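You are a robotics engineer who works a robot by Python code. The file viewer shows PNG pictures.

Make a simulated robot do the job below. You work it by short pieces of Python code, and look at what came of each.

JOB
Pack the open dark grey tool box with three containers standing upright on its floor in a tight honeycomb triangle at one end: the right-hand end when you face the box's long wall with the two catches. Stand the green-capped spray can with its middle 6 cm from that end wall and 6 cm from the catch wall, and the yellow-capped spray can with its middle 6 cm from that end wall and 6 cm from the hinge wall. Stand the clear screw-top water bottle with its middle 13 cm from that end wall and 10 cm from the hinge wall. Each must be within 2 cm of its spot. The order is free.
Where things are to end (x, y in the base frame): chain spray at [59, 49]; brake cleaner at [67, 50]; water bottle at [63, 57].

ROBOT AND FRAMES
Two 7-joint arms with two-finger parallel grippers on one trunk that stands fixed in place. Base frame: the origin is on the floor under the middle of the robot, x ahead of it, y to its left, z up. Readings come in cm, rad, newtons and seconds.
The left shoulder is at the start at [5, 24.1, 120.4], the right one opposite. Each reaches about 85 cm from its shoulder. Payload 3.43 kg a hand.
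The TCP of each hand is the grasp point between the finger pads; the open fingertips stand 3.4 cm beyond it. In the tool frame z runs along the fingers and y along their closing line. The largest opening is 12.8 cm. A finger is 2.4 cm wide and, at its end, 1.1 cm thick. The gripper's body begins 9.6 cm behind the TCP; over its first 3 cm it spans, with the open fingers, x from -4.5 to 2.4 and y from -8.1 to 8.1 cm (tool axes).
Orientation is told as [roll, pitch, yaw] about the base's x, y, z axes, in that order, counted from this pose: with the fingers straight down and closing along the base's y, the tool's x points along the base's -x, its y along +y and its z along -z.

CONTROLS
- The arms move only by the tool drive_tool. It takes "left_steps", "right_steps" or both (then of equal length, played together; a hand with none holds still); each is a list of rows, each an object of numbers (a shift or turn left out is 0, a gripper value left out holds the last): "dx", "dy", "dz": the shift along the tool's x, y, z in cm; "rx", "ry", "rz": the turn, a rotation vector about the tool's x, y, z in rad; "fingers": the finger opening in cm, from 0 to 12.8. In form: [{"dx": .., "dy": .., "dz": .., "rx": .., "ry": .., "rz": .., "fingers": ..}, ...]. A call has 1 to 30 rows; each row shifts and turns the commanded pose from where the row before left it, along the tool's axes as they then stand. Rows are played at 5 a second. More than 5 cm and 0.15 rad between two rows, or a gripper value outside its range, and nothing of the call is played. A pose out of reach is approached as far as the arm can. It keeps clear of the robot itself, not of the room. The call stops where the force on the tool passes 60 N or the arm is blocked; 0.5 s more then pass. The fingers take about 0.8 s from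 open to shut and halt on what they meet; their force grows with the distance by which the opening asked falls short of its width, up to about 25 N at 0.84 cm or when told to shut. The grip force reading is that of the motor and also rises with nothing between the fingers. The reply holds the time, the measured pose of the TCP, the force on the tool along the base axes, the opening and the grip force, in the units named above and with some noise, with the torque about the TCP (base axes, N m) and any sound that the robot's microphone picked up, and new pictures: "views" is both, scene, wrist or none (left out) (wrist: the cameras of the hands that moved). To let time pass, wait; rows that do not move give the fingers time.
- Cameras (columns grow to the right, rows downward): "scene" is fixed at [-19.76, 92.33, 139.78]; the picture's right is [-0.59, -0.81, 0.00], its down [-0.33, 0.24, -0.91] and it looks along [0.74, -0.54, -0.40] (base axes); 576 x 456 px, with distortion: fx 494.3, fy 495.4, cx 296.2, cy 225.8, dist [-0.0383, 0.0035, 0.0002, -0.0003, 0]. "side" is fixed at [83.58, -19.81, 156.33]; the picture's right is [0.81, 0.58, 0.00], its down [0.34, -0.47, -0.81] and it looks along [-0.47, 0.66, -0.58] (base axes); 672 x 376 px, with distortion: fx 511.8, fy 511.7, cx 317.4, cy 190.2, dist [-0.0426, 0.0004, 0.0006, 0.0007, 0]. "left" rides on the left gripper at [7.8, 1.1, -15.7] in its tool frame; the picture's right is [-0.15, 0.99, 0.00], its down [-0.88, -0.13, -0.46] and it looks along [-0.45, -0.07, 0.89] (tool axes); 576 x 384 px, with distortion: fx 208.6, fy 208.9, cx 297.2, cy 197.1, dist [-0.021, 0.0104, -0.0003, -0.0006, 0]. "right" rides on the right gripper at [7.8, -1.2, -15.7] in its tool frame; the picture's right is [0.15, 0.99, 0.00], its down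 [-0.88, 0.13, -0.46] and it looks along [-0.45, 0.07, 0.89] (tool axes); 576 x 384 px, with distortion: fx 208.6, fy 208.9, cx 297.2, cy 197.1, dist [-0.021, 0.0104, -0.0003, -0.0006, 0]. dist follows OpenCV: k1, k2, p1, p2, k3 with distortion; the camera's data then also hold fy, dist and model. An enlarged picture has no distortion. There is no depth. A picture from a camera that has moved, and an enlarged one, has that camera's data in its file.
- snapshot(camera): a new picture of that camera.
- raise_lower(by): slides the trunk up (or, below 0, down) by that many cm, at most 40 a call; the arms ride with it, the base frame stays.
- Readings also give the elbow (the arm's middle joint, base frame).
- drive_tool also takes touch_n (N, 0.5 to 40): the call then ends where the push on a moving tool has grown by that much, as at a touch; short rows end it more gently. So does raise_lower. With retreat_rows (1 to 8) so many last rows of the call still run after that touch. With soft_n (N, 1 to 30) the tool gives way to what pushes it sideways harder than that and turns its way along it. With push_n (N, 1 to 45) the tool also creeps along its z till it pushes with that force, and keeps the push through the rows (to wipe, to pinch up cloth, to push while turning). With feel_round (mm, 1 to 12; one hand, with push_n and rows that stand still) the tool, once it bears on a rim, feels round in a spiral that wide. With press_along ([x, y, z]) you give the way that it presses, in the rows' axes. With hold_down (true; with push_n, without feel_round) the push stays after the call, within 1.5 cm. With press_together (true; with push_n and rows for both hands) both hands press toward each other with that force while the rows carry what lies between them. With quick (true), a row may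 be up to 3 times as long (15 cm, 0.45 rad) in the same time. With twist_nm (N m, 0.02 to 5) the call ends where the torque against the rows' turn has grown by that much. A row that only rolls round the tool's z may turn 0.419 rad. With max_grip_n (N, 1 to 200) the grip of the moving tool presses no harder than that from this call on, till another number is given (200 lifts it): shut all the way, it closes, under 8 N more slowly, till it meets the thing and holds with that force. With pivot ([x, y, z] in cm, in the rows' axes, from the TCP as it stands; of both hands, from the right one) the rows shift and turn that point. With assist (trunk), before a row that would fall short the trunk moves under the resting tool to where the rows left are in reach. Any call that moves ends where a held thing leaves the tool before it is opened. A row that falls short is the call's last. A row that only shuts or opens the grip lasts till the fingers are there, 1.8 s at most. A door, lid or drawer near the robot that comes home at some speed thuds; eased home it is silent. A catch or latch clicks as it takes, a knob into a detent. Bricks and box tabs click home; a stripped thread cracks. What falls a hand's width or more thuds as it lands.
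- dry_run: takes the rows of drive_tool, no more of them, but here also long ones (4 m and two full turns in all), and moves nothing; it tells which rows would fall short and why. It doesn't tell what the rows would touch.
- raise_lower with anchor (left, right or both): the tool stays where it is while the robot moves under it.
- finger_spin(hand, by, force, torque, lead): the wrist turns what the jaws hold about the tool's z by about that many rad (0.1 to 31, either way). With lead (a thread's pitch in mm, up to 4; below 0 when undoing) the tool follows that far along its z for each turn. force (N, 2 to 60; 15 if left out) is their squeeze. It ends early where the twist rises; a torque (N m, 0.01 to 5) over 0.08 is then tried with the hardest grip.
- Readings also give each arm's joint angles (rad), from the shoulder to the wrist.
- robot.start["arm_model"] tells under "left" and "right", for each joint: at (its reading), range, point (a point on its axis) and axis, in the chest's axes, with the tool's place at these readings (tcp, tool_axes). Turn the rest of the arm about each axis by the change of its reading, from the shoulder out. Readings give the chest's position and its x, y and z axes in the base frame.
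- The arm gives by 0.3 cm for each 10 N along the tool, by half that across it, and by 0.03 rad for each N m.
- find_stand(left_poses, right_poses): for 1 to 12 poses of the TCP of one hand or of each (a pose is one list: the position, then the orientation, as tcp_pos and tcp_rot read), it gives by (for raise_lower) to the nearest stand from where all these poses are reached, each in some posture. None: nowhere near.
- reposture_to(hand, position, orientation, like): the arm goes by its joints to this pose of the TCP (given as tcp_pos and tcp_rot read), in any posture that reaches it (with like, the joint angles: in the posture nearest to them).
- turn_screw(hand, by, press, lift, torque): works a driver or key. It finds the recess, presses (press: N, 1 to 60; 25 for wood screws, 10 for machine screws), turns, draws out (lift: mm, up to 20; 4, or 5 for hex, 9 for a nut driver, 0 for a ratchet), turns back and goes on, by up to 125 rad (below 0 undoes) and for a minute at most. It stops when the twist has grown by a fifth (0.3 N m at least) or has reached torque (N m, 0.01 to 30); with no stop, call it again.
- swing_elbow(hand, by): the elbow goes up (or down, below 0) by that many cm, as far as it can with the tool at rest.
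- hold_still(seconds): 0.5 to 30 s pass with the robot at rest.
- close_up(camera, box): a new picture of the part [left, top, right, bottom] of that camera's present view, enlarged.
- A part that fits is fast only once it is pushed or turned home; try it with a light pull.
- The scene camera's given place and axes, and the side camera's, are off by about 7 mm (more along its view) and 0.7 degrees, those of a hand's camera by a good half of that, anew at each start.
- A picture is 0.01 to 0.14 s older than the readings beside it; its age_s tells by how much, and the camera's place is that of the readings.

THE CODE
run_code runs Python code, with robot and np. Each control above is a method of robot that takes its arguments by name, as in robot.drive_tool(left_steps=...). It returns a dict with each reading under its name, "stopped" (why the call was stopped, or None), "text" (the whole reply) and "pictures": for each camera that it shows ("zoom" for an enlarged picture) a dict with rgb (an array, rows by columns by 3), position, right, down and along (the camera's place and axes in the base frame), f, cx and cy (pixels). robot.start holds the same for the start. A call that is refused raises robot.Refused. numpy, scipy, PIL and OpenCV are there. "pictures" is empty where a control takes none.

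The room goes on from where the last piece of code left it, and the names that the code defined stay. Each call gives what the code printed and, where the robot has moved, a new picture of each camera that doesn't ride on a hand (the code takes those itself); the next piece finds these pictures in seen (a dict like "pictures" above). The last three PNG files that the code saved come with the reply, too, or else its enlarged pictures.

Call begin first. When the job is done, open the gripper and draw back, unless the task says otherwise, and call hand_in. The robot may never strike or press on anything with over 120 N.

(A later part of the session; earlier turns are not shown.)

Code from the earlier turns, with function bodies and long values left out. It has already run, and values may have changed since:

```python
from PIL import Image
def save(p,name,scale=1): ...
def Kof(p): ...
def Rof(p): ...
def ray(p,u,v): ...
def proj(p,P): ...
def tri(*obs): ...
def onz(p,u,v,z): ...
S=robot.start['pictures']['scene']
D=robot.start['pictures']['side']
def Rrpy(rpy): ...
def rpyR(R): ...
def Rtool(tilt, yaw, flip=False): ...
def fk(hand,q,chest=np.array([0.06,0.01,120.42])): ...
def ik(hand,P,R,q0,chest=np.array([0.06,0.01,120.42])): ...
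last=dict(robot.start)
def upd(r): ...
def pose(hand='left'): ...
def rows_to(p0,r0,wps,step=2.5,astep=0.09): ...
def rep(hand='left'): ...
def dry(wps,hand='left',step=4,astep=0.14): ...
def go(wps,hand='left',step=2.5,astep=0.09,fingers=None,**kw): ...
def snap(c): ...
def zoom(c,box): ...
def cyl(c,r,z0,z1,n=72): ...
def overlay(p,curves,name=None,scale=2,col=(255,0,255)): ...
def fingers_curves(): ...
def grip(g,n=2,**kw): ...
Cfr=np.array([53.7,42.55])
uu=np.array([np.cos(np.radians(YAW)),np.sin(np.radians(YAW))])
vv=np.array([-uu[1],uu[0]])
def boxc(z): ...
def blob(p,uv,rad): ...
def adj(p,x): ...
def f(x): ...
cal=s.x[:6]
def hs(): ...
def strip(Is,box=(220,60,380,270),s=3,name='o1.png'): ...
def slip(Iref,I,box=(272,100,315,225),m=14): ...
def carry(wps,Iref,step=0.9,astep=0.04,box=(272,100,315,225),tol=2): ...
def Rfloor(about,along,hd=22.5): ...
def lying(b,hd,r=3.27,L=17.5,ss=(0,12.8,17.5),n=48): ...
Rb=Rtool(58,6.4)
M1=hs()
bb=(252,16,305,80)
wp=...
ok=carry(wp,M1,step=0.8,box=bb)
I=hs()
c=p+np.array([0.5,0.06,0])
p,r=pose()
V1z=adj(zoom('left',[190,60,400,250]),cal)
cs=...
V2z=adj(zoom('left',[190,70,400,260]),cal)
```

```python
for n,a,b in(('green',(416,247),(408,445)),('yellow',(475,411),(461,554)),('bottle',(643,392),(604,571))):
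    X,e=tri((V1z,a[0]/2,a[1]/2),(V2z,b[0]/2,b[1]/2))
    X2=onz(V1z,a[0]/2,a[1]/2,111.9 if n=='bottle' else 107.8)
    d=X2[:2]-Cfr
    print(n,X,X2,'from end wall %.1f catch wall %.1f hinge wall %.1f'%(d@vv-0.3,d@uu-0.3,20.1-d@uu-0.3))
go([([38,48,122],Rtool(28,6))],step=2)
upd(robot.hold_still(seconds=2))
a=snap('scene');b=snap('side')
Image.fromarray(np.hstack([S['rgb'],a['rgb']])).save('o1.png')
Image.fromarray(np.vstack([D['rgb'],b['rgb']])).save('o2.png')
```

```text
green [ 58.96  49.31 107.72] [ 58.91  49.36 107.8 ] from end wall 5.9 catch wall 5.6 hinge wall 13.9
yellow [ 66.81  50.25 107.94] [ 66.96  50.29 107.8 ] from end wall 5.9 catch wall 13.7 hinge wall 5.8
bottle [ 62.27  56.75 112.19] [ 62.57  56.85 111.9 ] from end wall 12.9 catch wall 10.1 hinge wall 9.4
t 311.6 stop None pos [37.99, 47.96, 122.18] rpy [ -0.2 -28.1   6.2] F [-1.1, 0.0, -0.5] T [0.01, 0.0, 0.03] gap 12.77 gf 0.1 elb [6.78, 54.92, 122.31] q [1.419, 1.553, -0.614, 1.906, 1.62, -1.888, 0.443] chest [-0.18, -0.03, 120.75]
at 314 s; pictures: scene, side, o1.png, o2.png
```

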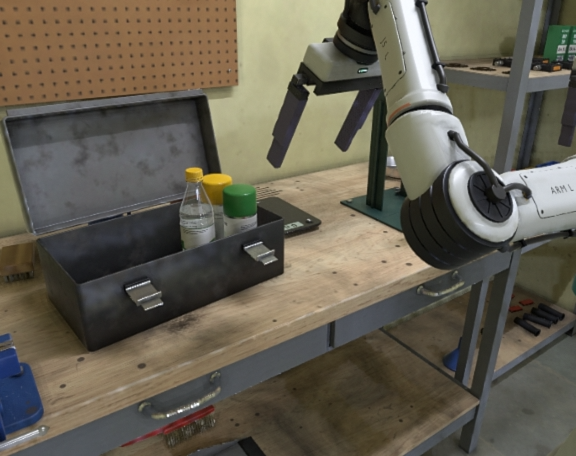

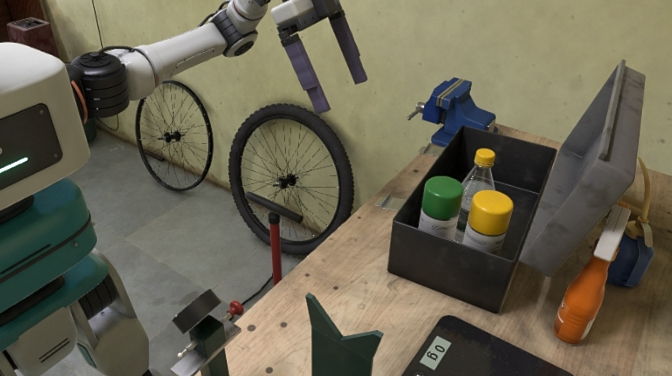

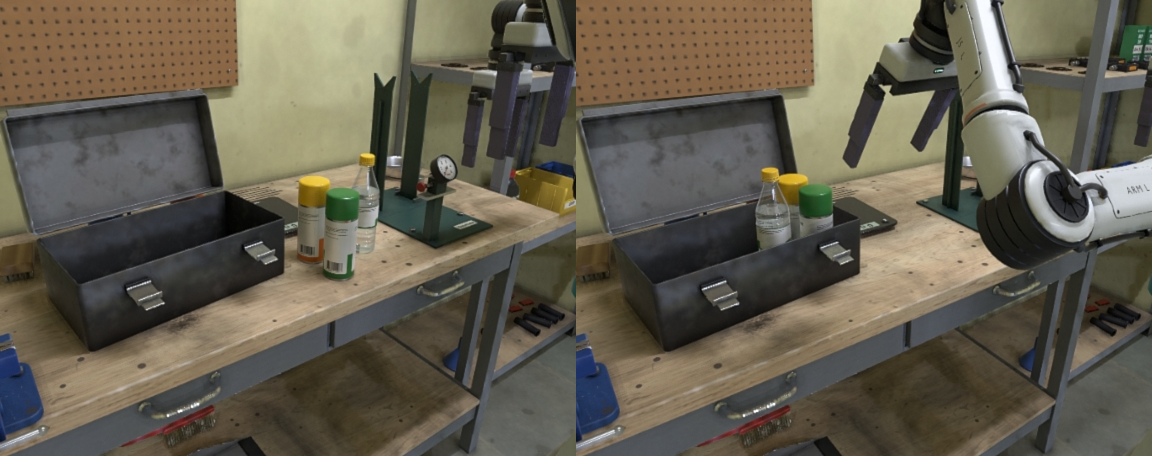

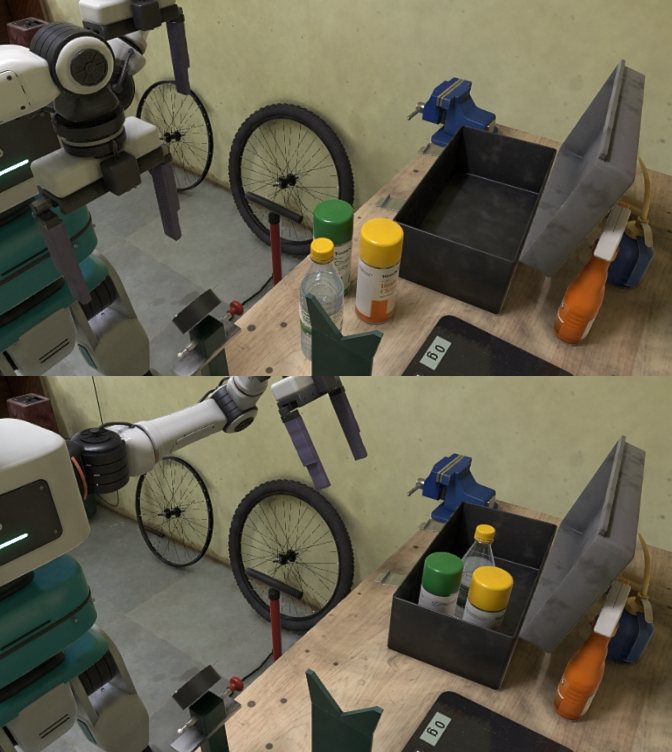

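Request:
hand_in()

```text
Handed in.
```

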